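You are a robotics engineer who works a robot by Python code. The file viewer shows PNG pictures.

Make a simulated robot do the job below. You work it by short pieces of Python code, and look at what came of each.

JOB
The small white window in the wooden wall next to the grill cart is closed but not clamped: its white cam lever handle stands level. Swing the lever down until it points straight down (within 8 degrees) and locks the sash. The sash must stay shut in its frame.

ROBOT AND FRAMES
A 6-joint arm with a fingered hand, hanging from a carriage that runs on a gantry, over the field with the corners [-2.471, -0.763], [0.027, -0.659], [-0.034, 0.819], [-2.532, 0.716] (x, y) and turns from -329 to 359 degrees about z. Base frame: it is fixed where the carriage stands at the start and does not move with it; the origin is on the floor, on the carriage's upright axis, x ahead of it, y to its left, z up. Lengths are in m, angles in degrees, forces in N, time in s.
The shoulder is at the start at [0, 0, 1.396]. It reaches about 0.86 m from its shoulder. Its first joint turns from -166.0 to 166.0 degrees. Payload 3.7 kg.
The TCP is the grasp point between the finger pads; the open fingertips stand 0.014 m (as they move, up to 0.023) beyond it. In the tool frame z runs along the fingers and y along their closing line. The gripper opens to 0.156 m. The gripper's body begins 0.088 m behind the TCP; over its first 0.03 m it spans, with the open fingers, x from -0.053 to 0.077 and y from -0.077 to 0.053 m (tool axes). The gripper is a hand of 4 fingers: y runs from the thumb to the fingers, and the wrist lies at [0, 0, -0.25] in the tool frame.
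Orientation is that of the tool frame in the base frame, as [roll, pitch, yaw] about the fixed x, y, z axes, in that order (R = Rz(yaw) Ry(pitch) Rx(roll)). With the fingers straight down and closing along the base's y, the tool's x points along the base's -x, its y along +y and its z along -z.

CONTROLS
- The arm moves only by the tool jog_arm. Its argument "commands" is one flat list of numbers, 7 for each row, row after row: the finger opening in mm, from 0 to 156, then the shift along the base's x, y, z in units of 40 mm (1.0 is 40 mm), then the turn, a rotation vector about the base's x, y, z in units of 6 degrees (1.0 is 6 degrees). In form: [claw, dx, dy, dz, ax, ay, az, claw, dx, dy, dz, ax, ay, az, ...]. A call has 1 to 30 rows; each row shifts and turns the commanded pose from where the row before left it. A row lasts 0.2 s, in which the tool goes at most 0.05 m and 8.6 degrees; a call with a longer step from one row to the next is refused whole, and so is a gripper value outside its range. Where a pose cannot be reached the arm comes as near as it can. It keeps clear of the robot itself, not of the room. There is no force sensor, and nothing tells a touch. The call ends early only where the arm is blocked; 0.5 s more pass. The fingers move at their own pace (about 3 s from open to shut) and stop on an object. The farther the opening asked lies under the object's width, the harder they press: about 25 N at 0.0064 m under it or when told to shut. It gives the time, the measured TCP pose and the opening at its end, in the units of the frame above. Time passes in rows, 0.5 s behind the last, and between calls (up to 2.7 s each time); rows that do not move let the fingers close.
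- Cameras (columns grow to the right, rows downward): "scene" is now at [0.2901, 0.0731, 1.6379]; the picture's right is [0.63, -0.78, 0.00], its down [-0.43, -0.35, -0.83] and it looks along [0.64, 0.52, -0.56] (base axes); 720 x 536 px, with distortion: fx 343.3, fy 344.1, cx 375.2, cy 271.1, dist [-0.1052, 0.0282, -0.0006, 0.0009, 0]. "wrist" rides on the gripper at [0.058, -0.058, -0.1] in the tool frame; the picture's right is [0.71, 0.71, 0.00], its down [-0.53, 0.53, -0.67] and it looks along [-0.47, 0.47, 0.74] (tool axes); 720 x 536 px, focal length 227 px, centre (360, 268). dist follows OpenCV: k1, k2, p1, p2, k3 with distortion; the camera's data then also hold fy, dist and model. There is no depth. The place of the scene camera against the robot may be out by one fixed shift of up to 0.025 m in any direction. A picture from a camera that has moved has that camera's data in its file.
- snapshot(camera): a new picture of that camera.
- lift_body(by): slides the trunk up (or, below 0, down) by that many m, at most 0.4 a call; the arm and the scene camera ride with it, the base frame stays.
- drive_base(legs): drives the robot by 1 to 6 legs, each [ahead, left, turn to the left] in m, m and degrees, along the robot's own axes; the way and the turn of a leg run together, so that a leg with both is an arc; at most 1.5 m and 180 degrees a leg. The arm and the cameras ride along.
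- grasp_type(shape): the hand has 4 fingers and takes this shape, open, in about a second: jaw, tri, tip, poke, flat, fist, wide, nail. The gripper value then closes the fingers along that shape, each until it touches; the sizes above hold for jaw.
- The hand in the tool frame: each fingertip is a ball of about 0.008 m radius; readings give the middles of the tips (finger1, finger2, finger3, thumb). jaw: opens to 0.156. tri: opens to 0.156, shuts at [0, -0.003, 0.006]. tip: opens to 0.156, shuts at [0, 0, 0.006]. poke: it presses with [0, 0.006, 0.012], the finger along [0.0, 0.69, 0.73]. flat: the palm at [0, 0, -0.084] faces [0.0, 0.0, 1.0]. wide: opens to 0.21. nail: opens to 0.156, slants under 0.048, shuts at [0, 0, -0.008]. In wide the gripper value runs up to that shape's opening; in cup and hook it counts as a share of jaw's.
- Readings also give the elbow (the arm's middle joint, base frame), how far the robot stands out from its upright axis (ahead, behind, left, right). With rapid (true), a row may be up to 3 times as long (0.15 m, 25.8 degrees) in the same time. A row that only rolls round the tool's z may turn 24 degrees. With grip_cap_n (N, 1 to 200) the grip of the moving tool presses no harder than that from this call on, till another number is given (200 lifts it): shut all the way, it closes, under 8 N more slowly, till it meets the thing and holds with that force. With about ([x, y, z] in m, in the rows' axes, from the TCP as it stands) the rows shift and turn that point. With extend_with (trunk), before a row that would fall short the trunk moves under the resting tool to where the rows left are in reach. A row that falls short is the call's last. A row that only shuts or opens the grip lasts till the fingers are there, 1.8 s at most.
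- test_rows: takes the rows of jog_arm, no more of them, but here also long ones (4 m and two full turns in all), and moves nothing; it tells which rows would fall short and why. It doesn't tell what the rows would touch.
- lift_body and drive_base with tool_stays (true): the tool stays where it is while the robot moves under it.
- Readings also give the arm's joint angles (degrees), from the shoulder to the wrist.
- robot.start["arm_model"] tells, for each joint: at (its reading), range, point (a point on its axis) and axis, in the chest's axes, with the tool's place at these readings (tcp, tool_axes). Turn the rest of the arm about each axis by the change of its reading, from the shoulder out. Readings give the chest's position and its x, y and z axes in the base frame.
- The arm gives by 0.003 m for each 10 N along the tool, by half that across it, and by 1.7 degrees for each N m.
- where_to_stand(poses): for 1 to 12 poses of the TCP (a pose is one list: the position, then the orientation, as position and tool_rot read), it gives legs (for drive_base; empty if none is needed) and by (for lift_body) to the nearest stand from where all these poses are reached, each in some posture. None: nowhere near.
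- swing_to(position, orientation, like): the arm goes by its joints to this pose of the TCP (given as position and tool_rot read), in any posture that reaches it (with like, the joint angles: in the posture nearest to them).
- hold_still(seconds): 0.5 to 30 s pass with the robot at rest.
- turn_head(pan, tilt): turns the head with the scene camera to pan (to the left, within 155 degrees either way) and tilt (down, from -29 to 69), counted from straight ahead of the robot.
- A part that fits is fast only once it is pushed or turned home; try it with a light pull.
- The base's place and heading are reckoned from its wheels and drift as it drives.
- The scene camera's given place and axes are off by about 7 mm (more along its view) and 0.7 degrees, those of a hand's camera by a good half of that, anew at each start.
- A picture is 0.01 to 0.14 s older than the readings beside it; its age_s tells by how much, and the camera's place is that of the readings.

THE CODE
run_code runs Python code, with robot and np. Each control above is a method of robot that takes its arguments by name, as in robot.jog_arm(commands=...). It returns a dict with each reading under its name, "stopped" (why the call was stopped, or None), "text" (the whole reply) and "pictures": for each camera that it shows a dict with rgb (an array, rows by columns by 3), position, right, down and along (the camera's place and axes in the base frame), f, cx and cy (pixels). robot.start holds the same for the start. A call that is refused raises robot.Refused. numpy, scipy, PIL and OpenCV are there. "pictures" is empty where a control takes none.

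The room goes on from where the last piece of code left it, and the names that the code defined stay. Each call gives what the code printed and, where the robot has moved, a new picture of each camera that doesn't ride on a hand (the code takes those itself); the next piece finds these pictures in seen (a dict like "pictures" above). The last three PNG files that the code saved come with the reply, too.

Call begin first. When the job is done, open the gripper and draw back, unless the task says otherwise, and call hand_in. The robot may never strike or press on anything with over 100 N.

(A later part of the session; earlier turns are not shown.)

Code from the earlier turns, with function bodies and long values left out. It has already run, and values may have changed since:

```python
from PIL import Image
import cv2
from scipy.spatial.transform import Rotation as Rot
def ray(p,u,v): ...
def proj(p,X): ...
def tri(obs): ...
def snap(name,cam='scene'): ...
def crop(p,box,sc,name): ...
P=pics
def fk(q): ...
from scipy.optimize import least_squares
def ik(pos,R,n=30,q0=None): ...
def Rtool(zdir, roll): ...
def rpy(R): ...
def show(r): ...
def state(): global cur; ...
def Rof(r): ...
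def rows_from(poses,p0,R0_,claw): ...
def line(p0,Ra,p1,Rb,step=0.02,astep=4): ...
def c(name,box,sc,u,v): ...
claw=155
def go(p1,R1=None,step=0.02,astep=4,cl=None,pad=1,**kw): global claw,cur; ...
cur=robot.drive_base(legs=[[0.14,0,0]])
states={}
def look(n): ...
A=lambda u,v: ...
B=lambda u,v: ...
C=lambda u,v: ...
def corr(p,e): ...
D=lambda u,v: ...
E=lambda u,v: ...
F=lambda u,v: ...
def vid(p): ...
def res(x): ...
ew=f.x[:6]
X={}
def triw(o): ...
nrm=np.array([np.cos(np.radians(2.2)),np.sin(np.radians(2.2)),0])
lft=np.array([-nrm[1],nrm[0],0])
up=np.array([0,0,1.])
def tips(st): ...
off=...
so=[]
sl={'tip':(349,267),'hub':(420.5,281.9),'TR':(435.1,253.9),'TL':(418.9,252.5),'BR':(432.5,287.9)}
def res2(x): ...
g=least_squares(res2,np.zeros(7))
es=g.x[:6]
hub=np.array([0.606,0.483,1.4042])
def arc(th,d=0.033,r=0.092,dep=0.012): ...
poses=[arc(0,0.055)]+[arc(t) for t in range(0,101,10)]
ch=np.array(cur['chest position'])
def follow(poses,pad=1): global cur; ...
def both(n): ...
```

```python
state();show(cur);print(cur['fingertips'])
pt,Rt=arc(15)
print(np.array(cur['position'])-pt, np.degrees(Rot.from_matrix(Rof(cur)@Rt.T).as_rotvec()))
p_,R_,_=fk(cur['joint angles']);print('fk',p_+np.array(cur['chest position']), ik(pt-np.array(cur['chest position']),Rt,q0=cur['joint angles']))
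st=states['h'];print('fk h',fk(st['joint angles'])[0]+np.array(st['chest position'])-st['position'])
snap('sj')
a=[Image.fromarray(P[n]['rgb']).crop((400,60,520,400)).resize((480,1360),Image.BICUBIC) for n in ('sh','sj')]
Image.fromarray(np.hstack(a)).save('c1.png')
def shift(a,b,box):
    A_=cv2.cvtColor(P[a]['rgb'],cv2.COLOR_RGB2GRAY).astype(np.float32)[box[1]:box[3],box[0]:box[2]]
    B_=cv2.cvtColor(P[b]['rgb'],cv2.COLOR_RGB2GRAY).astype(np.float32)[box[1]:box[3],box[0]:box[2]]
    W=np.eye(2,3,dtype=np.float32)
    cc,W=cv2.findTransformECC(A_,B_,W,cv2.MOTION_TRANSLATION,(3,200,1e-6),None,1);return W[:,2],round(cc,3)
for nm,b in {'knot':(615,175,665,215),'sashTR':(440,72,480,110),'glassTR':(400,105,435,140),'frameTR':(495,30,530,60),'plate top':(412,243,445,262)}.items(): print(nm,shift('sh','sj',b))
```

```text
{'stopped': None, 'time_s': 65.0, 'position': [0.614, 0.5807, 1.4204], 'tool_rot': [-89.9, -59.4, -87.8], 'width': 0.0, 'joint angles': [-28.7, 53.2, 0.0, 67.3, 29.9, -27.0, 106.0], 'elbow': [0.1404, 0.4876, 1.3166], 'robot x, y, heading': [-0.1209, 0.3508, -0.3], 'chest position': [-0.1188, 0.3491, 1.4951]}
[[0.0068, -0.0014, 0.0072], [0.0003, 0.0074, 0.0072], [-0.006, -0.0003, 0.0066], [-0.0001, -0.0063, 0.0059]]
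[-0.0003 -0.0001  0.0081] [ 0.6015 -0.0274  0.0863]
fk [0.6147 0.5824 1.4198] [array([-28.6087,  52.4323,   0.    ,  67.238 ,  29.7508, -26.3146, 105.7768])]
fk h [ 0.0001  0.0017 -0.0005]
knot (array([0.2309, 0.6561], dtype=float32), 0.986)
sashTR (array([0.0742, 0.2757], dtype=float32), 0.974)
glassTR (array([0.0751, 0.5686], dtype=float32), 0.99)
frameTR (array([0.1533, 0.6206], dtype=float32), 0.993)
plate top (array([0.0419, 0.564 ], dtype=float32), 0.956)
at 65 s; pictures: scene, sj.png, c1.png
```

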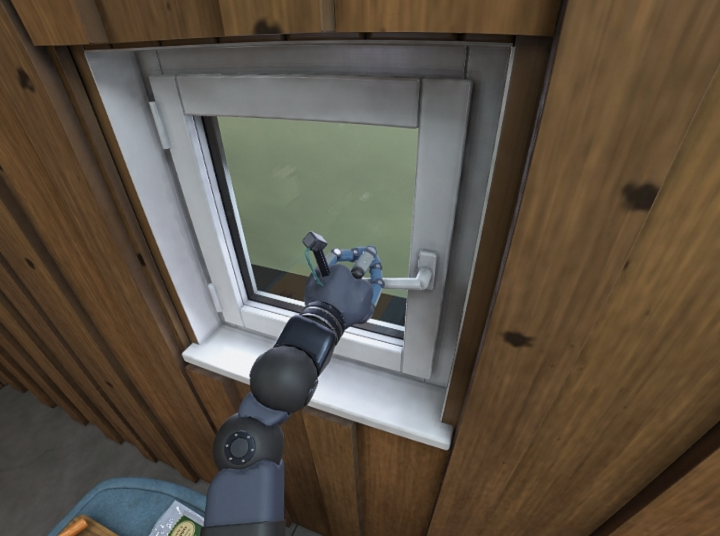

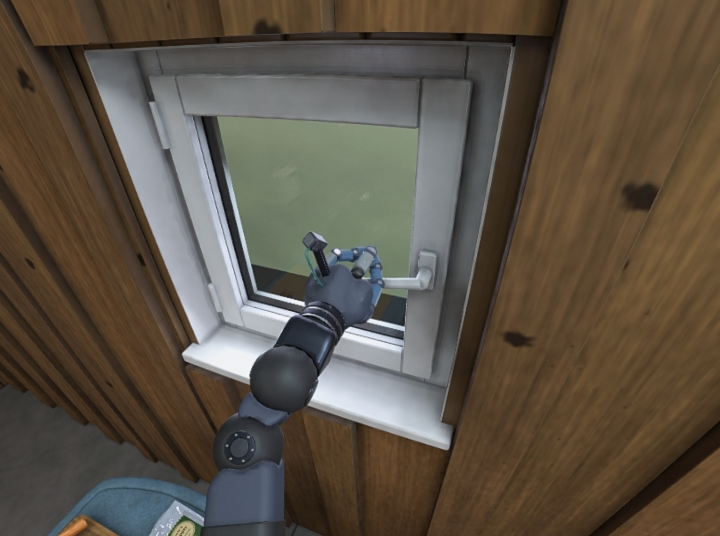

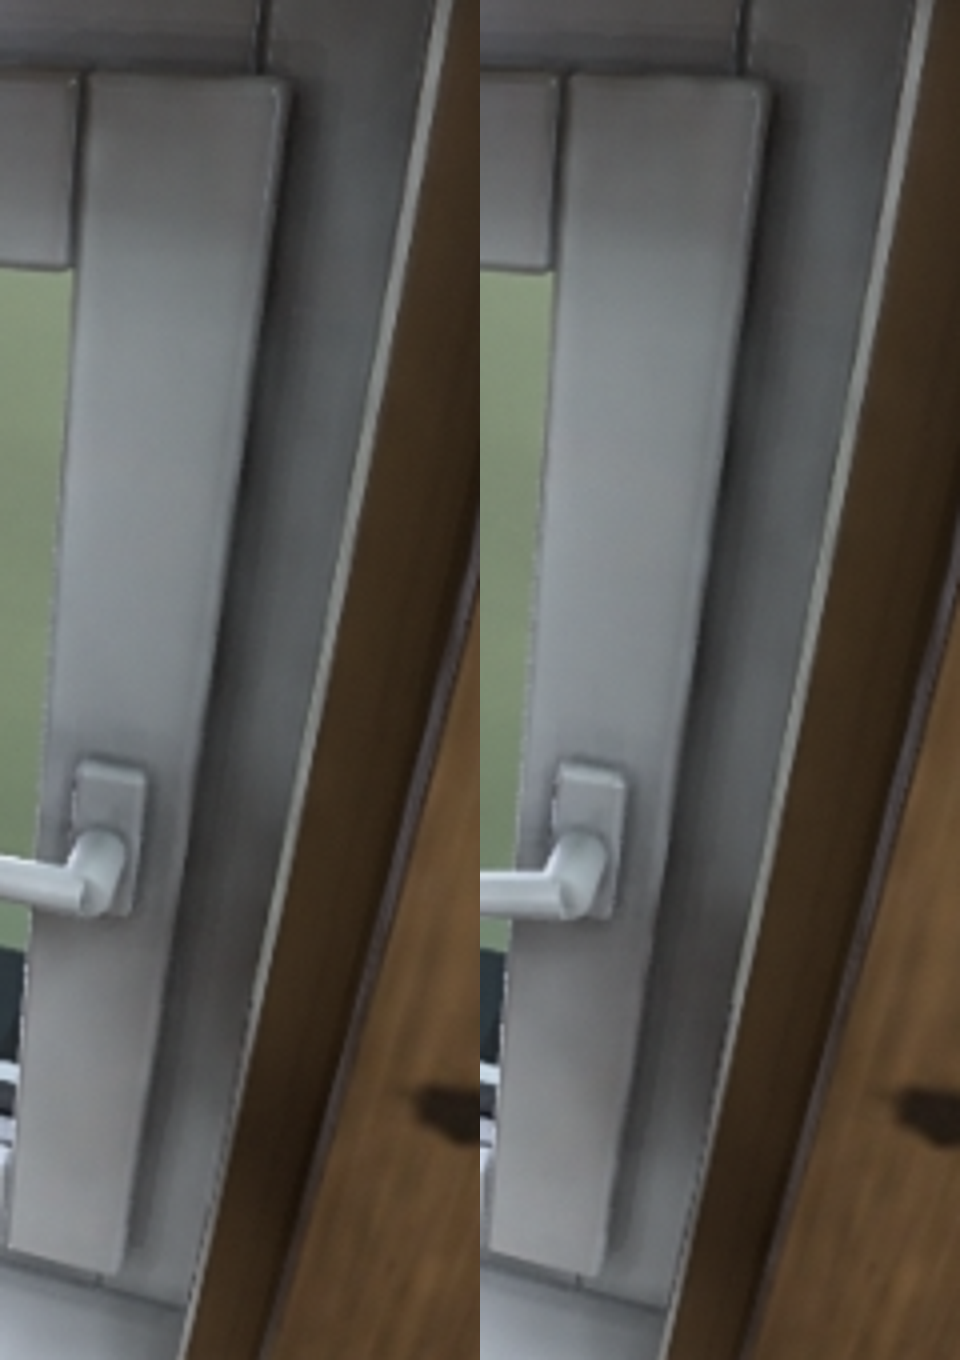

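```python
cmd=arc(15)
def follow(poses,pad=1):
    global cur,cmd
    poses=list(poses)+[poses[-1]]*pad
    rows=rows_from(poses,cmd[0],cmd[1],claw)
    assert len(rows)<=210
    cur=robot.jog_arm(commands=rows);show(cur)
    cmd=poses[-1] if not cur['stopped'] else (np.array(cur['position']),Rof(cur))
    print('target',poses[-1][0],'err',np.array(cur['position'])-poses[-1][0],'rot err',np.degrees(Rot.from_matrix(Rof(cur)@poses[-1][1].T).as_rotvec()).round(1),'tips',cur['fingertips'])
def onplane(p,u,v,x0):
    o,d=ray(p,u,v);return o+d*((np.array([x0,0.483,1.404])-o)@nrm)/(d@nrm)
def lever_angle(n,a,b):
    p=corr(P[n],es);A_=onplane(p,*a,0.6);B_=onplane(p,*b,0.6);v=B_-A_
    return np.degrees(np.arctan2(-v[2],v@lft)),A_,np.linalg.norm(v)
print(lever_angle('sg',(420.5,281.9),(349,267)),lever_angle('si',(419.5,283.5),(385.5,282.9)))
follow([arc(t) for t in np.arange(16.5,35.1,1.54)])
both('k')
```

```text
(np.float64(-0.42635329662288723), array([0.5999, 0.485 , 1.4056]), np.float64(0.11692781032081653)) (np.float64(12.787907673548837), array([0.5999, 0.4865, 1.4033]), np.float64(0.05530783131613516))
{'stopped': None, 'time_s': 68.1, 'position': [0.6149, 0.5804, 1.3876], 'tool_rot': [-89.0, -79.4, -88.8], 'width': 0.0, 'joint angles': [-28.6, 50.6, 0.0, 64.9, 28.7, -22.5, 88.7], 'elbow': [0.1305, 0.4834, 1.307], 'robot x, y, heading': [-0.1208, 0.3508, -0.3], 'chest position': [-0.1193, 0.3487, 1.4955]}
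target [0.6144 0.5777 1.3785] err [0.0005 0.0027 0.0091] rot err [ 0.6 -0.2 -0. ] tips [[0.0064, -0.0011, 0.0072], [0.0003, 0.0074, 0.0072], [-0.006, -0.0003, 0.0066], [-0.0001, -0.0063, 0.0059]]
at 68 s; pictures: scene, c1.png, wk.png
```

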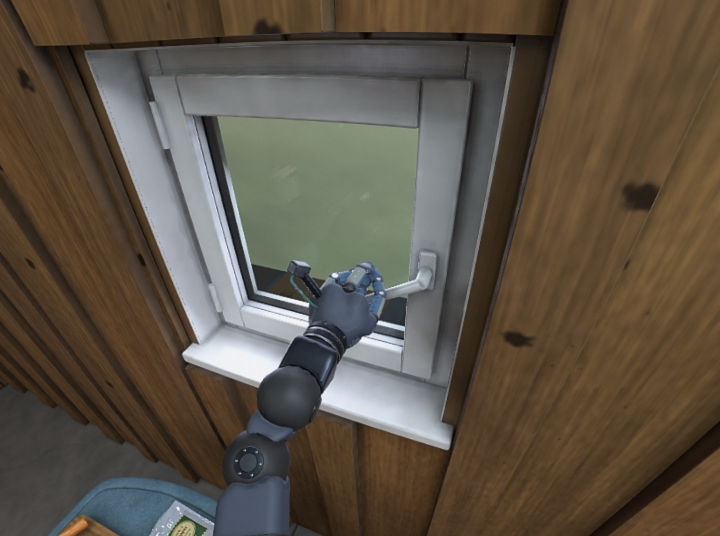

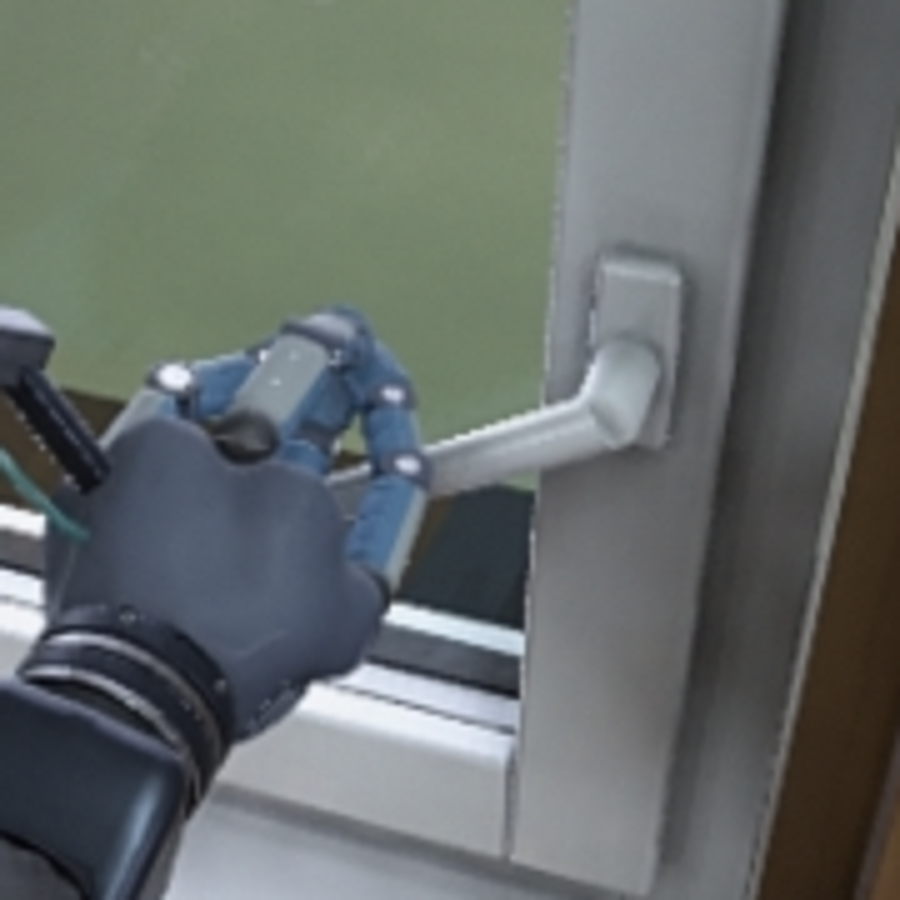

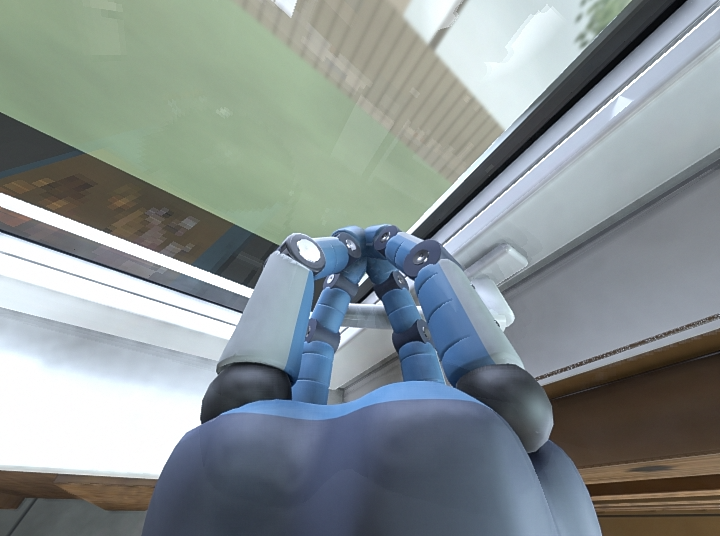

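```python
print(lever_angle('sk',(419.5+1,283.2),(300+430/5-.5,200+472/5-.5)))
follow([arc(t) for t in np.linspace(36.5,60,16)])
both('l')
```

```text
(np.float64(32.728785751278686), array([0.5999, 0.4854, 1.4041]), np.float64(0.06537845923386204))
{'stopped': None, 'time_s': 71.7, 'position': [0.6139, 0.5647, 1.3467], 'tool_rot': [90.1, -75.4, 92.4], 'width': 0.0, 'joint angles': [-26.4, 46.4, 0.0, 64.6, 25.3, -19.1, 66.6], 'elbow': [0.1222, 0.4687, 1.287], 'robot x, y, heading': [-0.1209, 0.3508, -0.3], 'chest position': [-0.1196, 0.3487, 1.4955]}
target [0.6151 0.558  1.341 ] err [-0.0012  0.0067  0.0057] rot err [0.4 0.  0.3] tips [[0.0075, -0.0006, 0.0072], [0.0013, 0.0073, 0.008], [-0.0044, -0.0012, 0.0071], [-0.0001, -0.0063, 0.0059]]
at 72 s; pictures: scene, c1.png, wl.png
```

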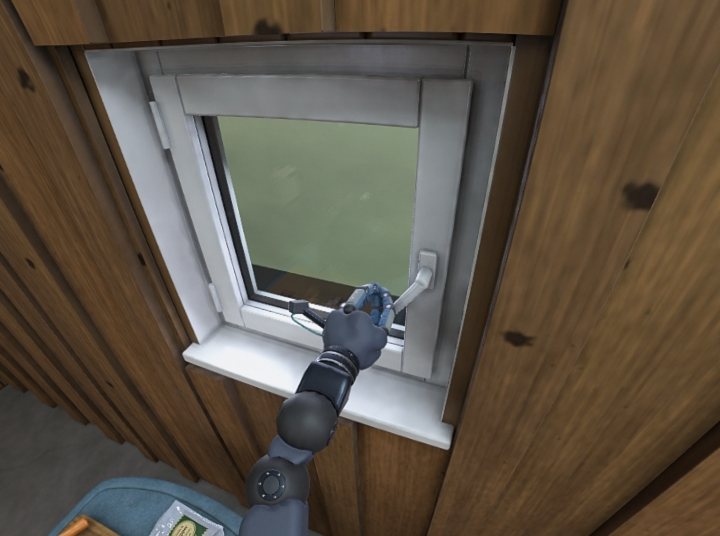

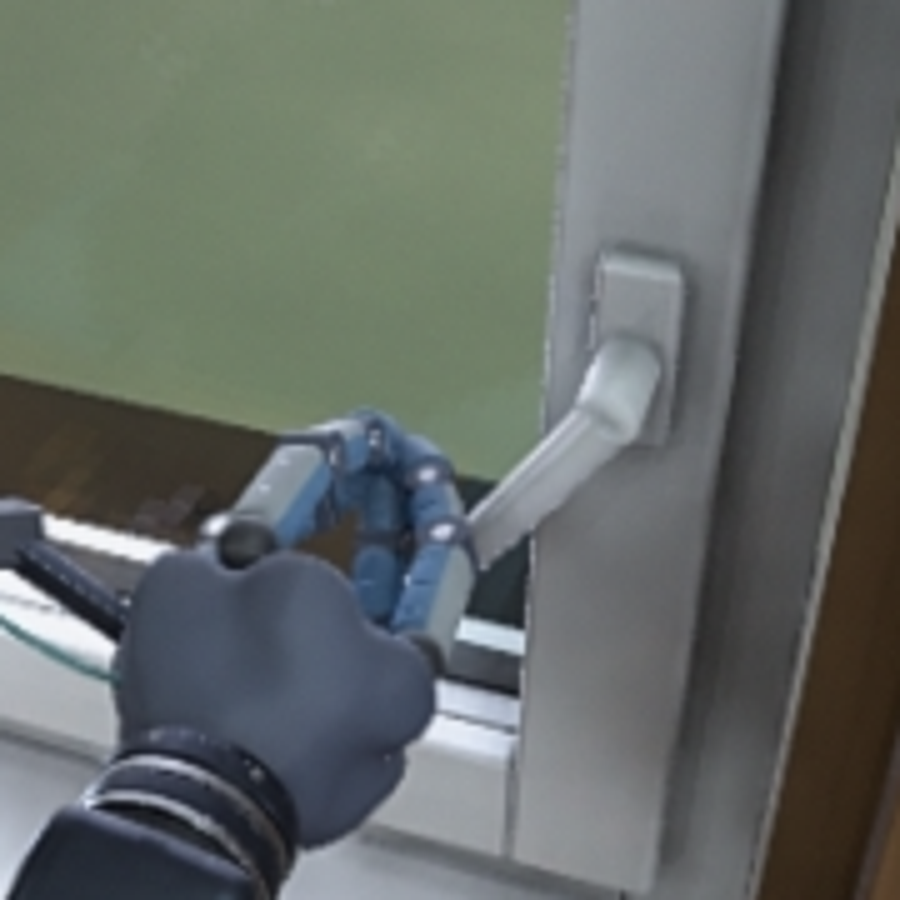

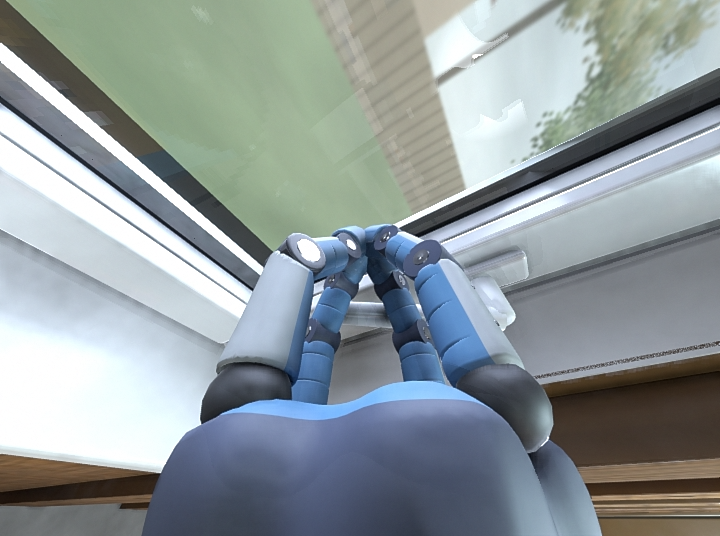

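```python
print(lever_angle('sl',(420.7,283.0),(300+480/5-.5,200+540/5-.5)))
follow([arc(t) for t in np.linspace(61.2,78,15)])
both('m')
```

```text
(np.float64(57.90516550784906), array([0.5999, 0.4852, 1.4038]), np.float64(0.07071746942396914))
{'stopped': None, 'time_s': 75.0, 'position': [0.6144, 0.5424, 1.325], 'tool_rot': [89.7, -57.5, 92.8], 'width': 0.0, 'joint angles': [-23.7, 43.5, 0.0, 65.4, 22.2, -17.4, 50.4], 'elbow': [0.1131, 0.4547, 1.2733], 'robot x, y, heading': [-0.1208, 0.3508, -0.3], 'chest position': [-0.1196, 0.3488, 1.4954]}
target [0.616  0.5348 1.3211] err [-0.0016  0.0076  0.0039] rot err [ 0.5 -0.1  0.3] tips [[0.0075, -0.0006, 0.0072], [0.0013, 0.0073, 0.008], [-0.0044, -0.0012, 0.0071], [-0.0001, -0.0063, 0.0059]]
at 75 s; pictures: scene, c1.png, wm.png
```

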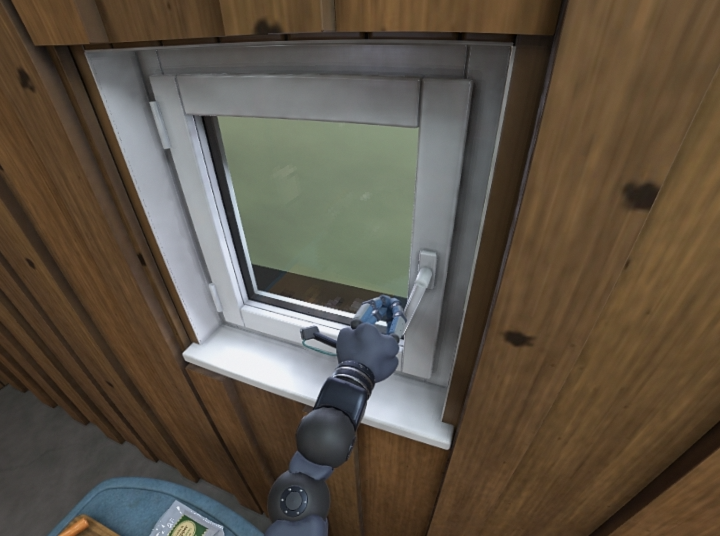

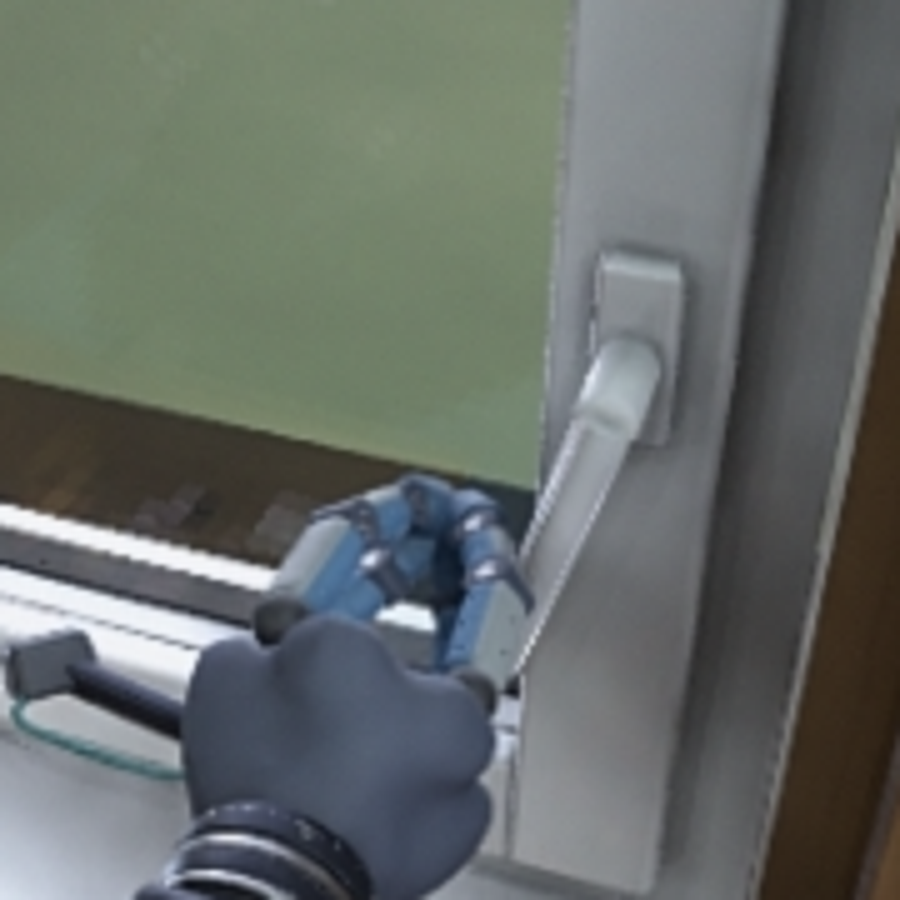

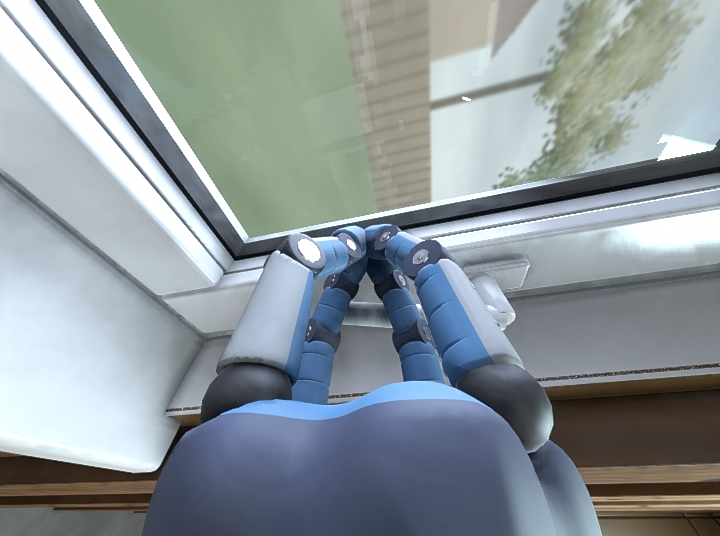

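```python
print(lever_angle('sm',(300+607/5-.5,200+425/5-.5),(300+548/5-.5,200+560/5-.5)))
follow([arc(t) for t in np.linspace(79,91,13)])
both('n')
```

```text
(np.float64(75.88449613461498), array([0.5999, 0.4849, 1.401 ]), np.float64(0.06109439223017385))
{'stopped': None, 'time_s': 78.0, 'position': [0.6162, 0.5232, 1.3126], 'tool_rot': [89.8, -44.4, 92.4], 'width': 0.0, 'joint angles': [-21.4, 41.9, 0.0, 66.0, 19.7, -16.8, 38.4], 'elbow': [0.1152, 0.4394, 1.2643], 'robot x, y, heading': [-0.1209, 0.3508, -0.3], 'chest position': [-0.1201, 0.3496, 1.4958]}
target [0.6168 0.5148 1.3116] err [-0.0006  0.0084  0.001 ] rot err [ 0.4 -0.1  0.1] tips [[0.0075, -0.0006, 0.0072], [0.0013, 0.0073, 0.008], [-0.0044, -0.0012, 0.0071], [-0.0001, -0.0063, 0.0059]]
at 78 s; pictures: scene, c1.png, wn.png
```

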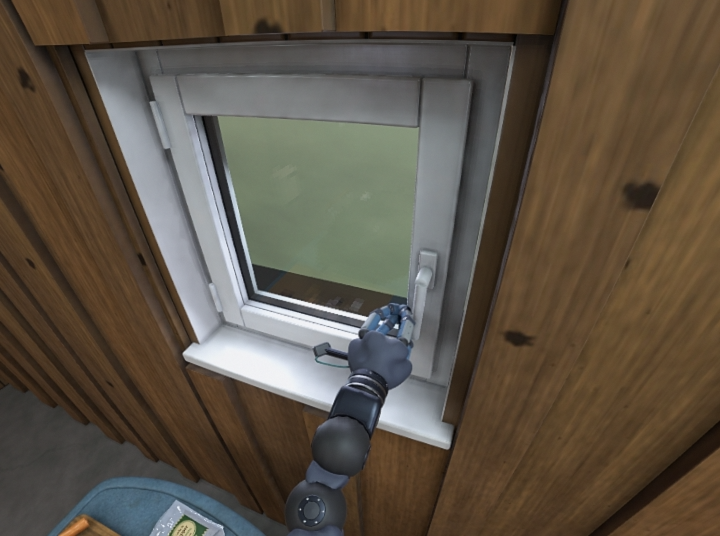

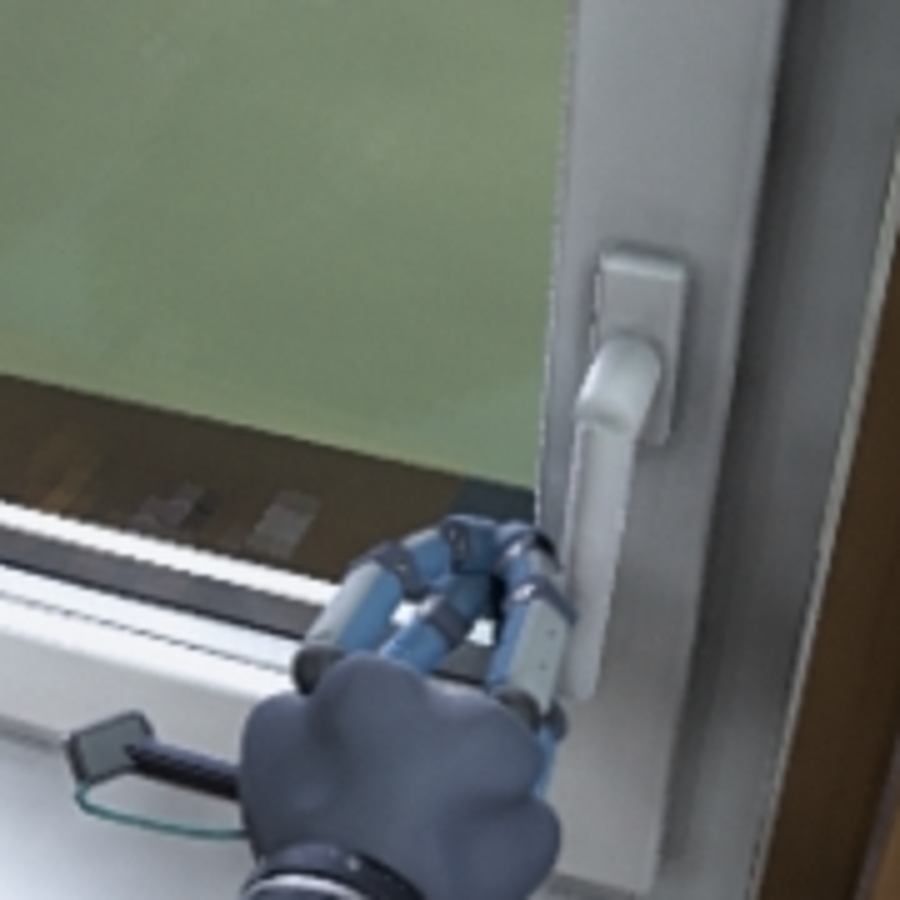

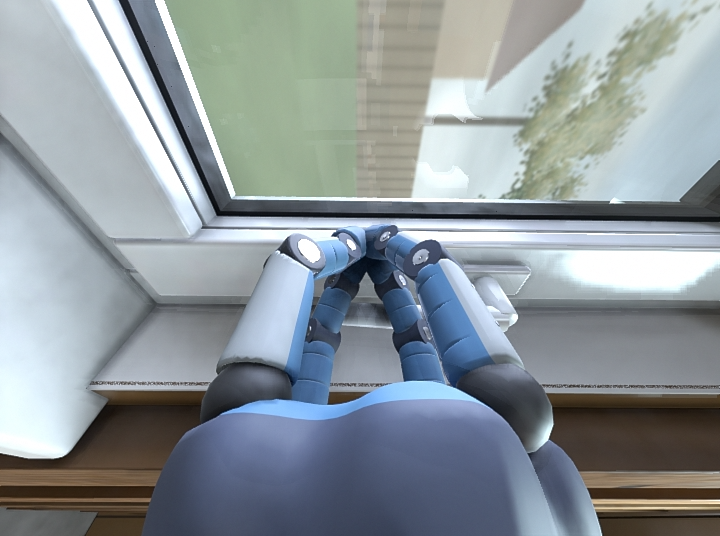

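```python
cc=lambda u,v:(300+u/5-.5,200+v/5-.5)
print('lever',lever_angle('sn',cc(607,425),cc(577,690)))
print('right edge of lever',lever_angle('sn',cc(636,450),cc(597,690)))
print('sash left edge',lever_angle('sn',cc(570,10),cc(535,500)))
print('sash right edge',lever_angle('sn',cc(770,100),cc(657,880)))
crop(P['sn'],(395,240,455,350),12,'c1')
```

```text
lever (np.float64(89.44185660905262), array([0.5999, 0.485 , 1.4005]), np.float64(0.11538855480606117))
right edge of lever (np.float64(87.89467648849634), array([0.6003, 0.4754, 1.3933]), np.float64(0.10593858826499274))
sash left edge (np.float64(89.86851777667924), array([0.5991, 0.5053, 1.5331]), np.float64(0.1679264184843954))
sash right edge (np.float64(90.25286991574382), array([0.6013, 0.4504, 1.516 ]), np.float64(0.3197463163705843))
at 78 s; pictures: c1.png
```

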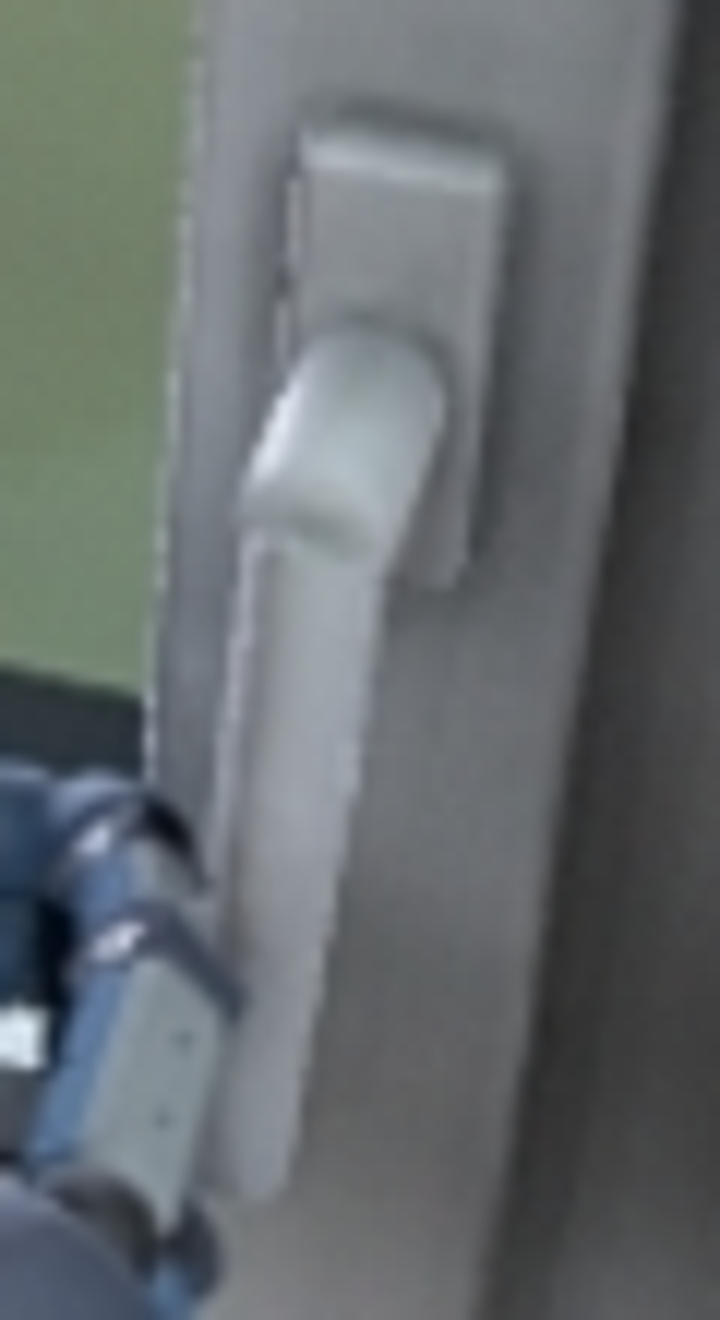

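```python
follow([arc(t) for t in (91.5,92,92.5)])
follow([arc(92.5,d) for d in np.linspace(0.037,0.065,8)])
follow([arc(92.5,0.065,dep=x) for x in np.linspace(0.0,-0.14,12)])
claw=155
follow([cmd],pad=2)
follow(line(cmd[0],cmd[1],[0.455,0.53,1.36],Rtool(nrm,45)))
both('o')
```

```text
{'stopped': None, 'time_s': 78.9, 'position': [0.6156, 0.5207, 1.3129], 'tool_rot': [90.0, -42.8, 92.4], 'width': 0.0, 'joint angles': [-21.0, 41.7, 0.0, 66.3, 19.3, -17.0, 36.8], 'elbow': [0.1127, 0.4399, 1.2618], 'robot x, y, heading': [-0.1208, 0.3508, -0.3], 'chest position': [-0.12, 0.3497, 1.4957]}
target [0.6169 0.5124 1.3108] err [-0.0013  0.0083  0.0021] rot err [0.3 0.  0.2] tips [[0.0075, -0.0006, 0.0072], [0.0013, 0.0073, 0.008], [-0.0044, -0.0012, 0.0071], [-0.0001, -0.0063, 0.0059]]
{'stopped': None, 'time_s': 81.0, 'position': [0.6168, 0.5442, 1.3083], 'tool_rot': [89.9, -42.5, 92.4], 'width': 0.0, 'joint angles': [-24.0, 43.5, 0.0, 61.8, 22.1, -14.2, 36.8], 'elbow': [0.1177, 0.4535, 1.2746], 'robot x, y, heading': [-0.1208, 0.3508, -0.3], 'chest position': [-0.1205, 0.3481, 1.4962]}
target [0.6157 0.5443 1.3095] err [ 0.0011 -0.0001 -0.0012] rot err [ 0.  -0.1  0.1] tips [[0.0075, -0.0006, 0.0072], [0.0013, 0.0073, 0.008], [-0.0056, 0.0006, 0.0071], [-0.0001, -0.0063, 0.0059]]
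{'stopped': None, 'time_s': 83.8, 'position': [0.4654, 0.5357, 1.3075], 'tool_rot': [90.0, -42.5, 92.4], 'width': 0.0, 'joint angles': [-34.6, 20.7, 0.0, 105.0, 37.6, -29.7, 21.6], 'elbow': [0.0067, 0.4371, 1.1898], 'robot x, y, heading': [-0.1208, 0.3508, -0.3], 'chest position': [-0.1205, 0.348, 1.4962]}
target [0.4638 0.5385 1.3095] err [ 0.0016 -0.0028 -0.002 ] rot err [ 0.  -0.   0.2] tips [[0.0075, -0.0006, 0.0072], [0.0013, 0.0073, 0.008], [-0.0056, 0.0006, 0.0071], [-0.0001, -0.0063, 0.0059]]
{'stopped': None, 'time_s': 85.4, 'position': [0.4654, 0.5359, 1.3074], 'tool_rot': [89.9, -42.5, 92.4], 'width': 0.1553, 'joint angles': [-34.6, 20.8, 0.0, 105.0, 37.6, -29.6, 21.6], 'elbow': [0.0067, 0.4371, 1.1898], 'robot x, y, heading': [-0.1208, 0.3508, -0.3], 'chest position': [-0.1205, 0.3481, 1.4962]}
target [0.4638 0.5385 1.3095] err [ 0.0016 -0.0026 -0.0021] rot err [ 0.  -0.1  0.1] tips [[0.0842, 0.0009, 0.0054], [-0.0004, 0.0853, 0.0076], [-0.0847, -0.0001, 0.0069], [-0.0001, -0.0847, 0.0073]]
{'stopped': None, 'time_s': 86.4, 'position': [0.4564, 0.5285, 1.3578], 'tool_rot': [90.2, -44.8, 92.5], 'width': 0.1554, 'joint angles': [-35.4, 24.4, 0.0, 113.1, 43.6, -38.4, 14.2], 'elbow': [0.019, 0.444, 1.1991], 'robot x, y, heading': [-0.1208, 0.3508, -0.3], 'chest position': [-0.1206, 0.3481, 1.4961]}
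target [0.455 0.53  1.36 ] err [ 0.0014 -0.0015 -0.0022] rot err [-0.2  0.1  0.4] tips [[0.0842, 0.0009, 0.0054], [-0.0004, 0.0853, 0.0076], [-0.0854, 0.0002, 0.0057], [-0.0001, -0.0847, 0.0073]]
at 86 s; pictures: scene, c1.png, wo.png
```

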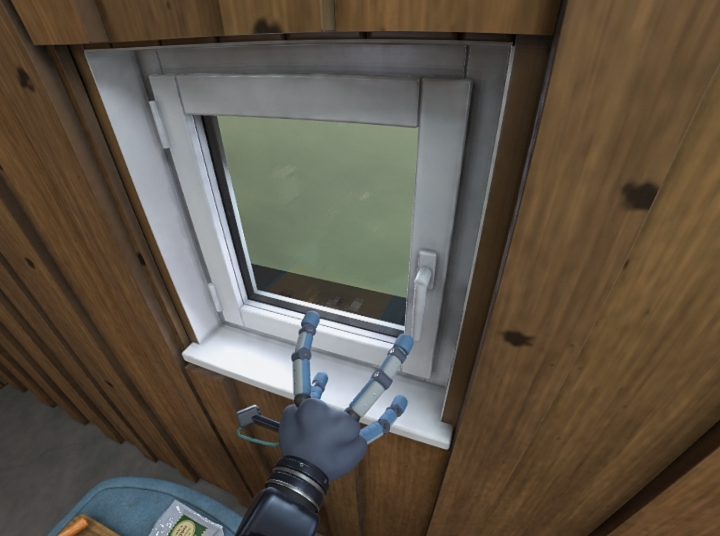

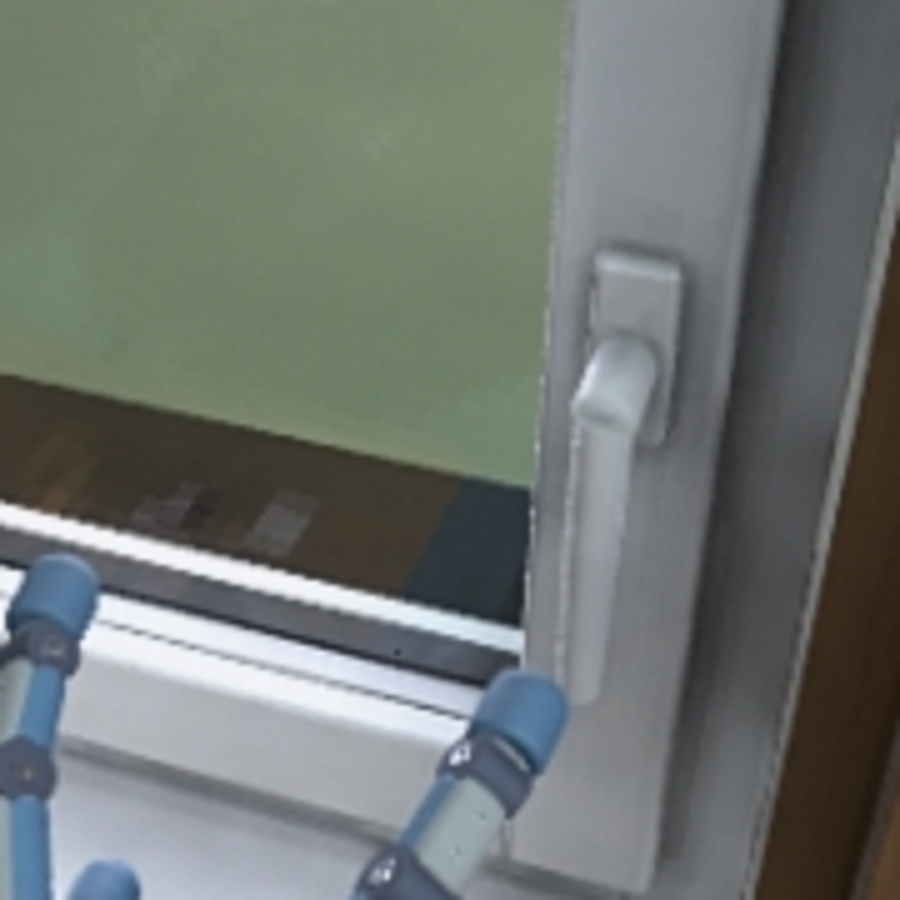

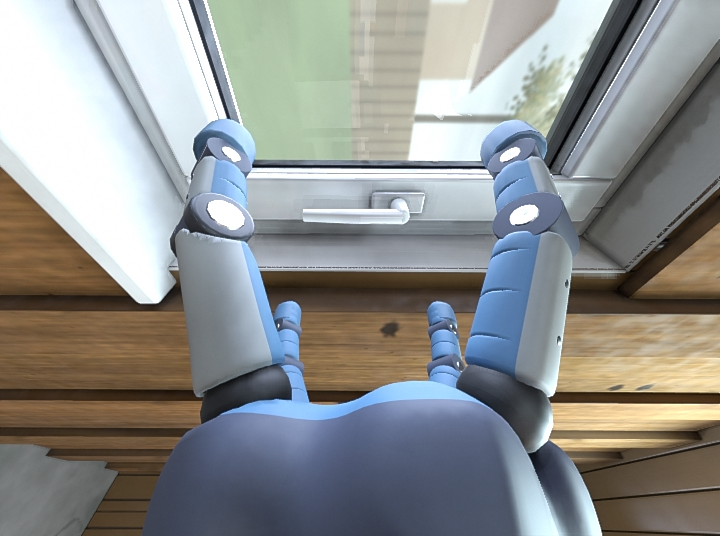

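```python
p=corr(P['wo'],ew);a=onplane(p,402,217,0.612);b=onplane(p,303,215.5,0.612);v=b-a
print('wrist angle',np.degrees(np.arctan2(-v[2],v@lft)),a,b)
follow(line(cmd[0],cmd[1],[0.40,0.53,1.32],cmd[1]))
robot.hold_still(seconds=4)
snap('sp')
print('scene angle',lever_angle('so',cc(604,423),cc(578,697)))
for nm,b in {'knot':(615,175,665,215),'sashTR':(440,72,480,110),'glassTR':(400,105,435,140),'frameTR':(495,30,530,60),'plate top':(412,243,445,262)}.items(): print(nm,shift('sg','sp',b))
print('lever drift',shift('so','sp',(414,275,432,325)))
robot.turn_head(pan=90,tilt=45);snap('sq');robot.turn_head(pan=22,tilt=35)
crop(P['sp'],(330,40,530,420),3,'c1')
```

```text
wrist angle 89.55318535206457 [0.612  0.4838 1.4047] [0.6119 0.4847 1.2827]
{'stopped': None, 'time_s': 87.6, 'position': [0.402, 0.5292, 1.3178], 'tool_rot': [90.1, -44.8, 92.5], 'width': 0.1554, 'joint angles': [-42.2, 14.3, 0.0, 119.8, 49.0, -32.5, 13.2], 'elbow': [-0.0319, 0.4263, 1.1729], 'robot x, y, heading': [-0.1208, 0.3508, -0.3], 'chest position': [-0.1206, 0.3481, 1.4962]}
target [0.4  0.53 1.32] err [ 0.002  -0.0008 -0.0022] rot err [-0.2  0.1  0.4] tips [[0.0842, 0.0009, 0.0054], [-0.0004, 0.0853, 0.0076], [-0.0854, 0.0002, 0.0057], [-0.0001, -0.0847, 0.0073]]
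scene angle (np.float64(90.28711337132512), array([0.5999, 0.485 , 1.4013]), np.float64(0.11905027025892563))
knot (array([0.0229, 0.0042], dtype=float32), 0.998)
sashTR (array([0.0074, 0.0247], dtype=float32), 0.999)
glassTR (array([0.0303, 0.0209], dtype=float32), 0.997)
frameTR (array([-0.0031, -0.0112], dtype=float32), 0.998)
plate top (array([-0.0351,  0.0984], dtype=float32), 0.967)
lever drift (array([-0.0528, -0.0654], dtype=float32), 0.991)
at 95 s; pictures: scene, sp.png, sq.png, c1.png
```

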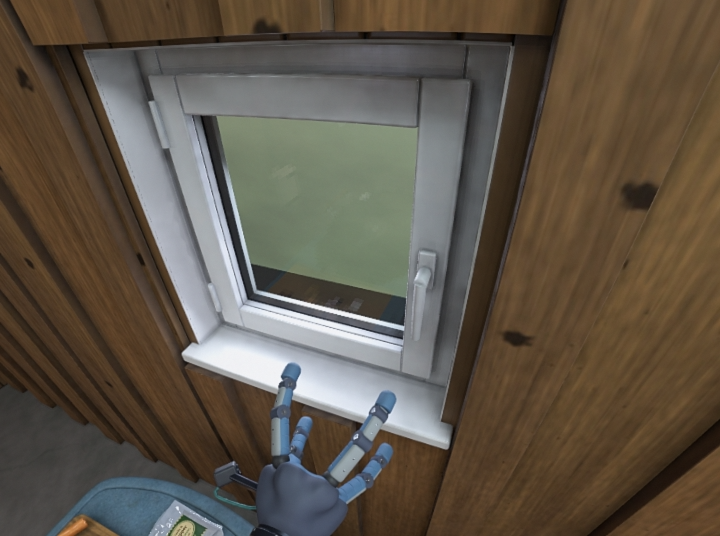

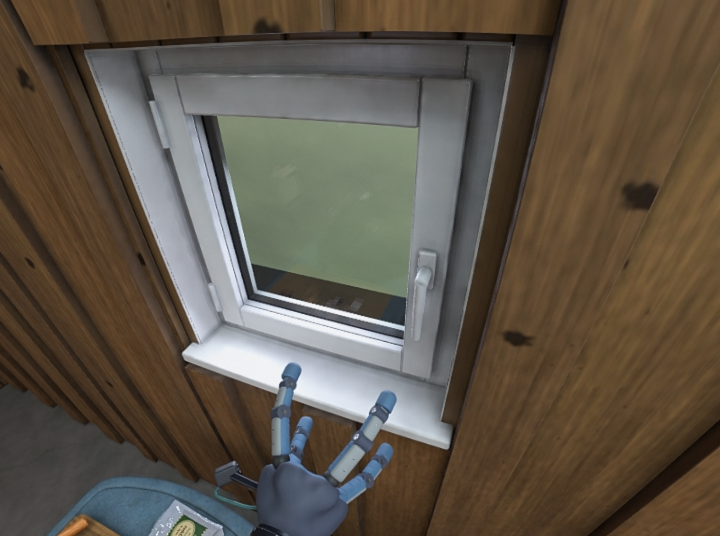

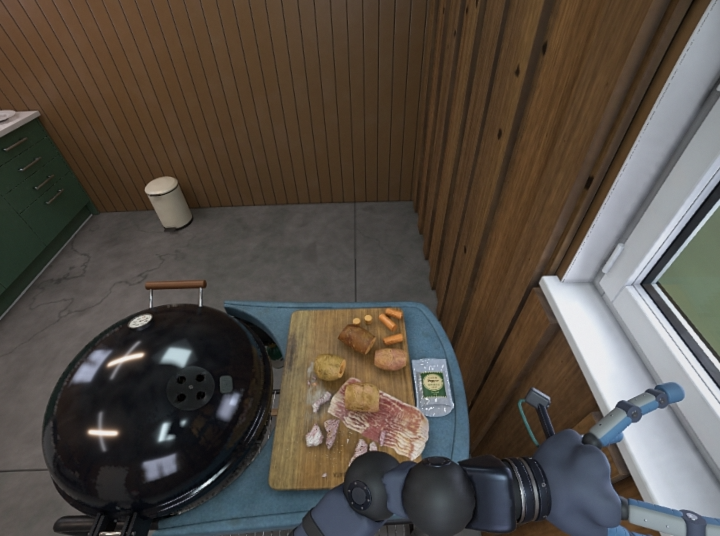

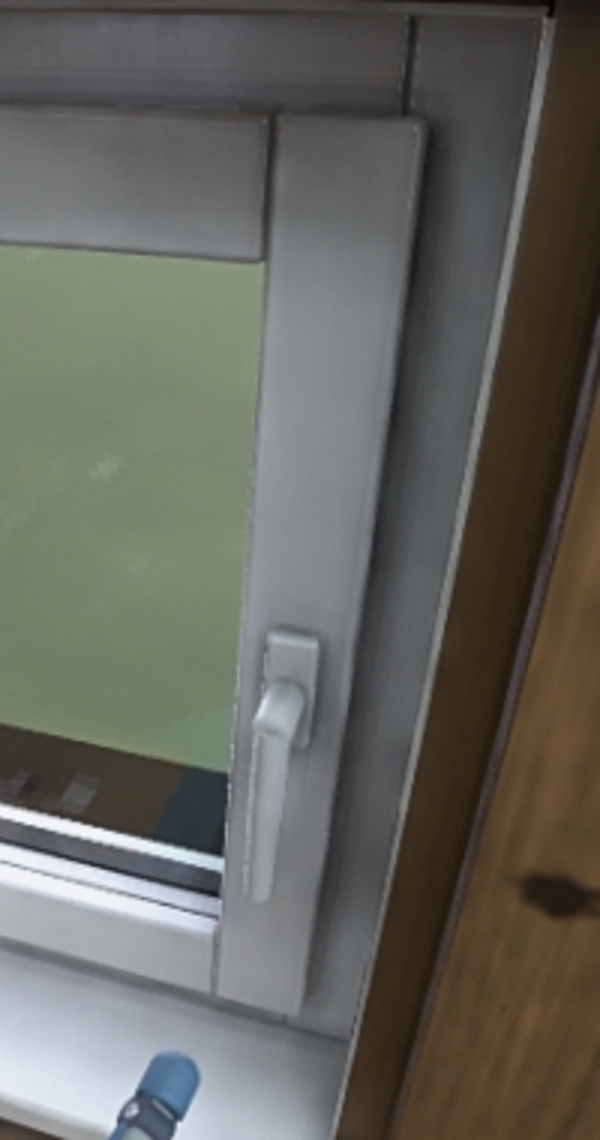

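Request:
hand_in()

```text
Handed in.
```

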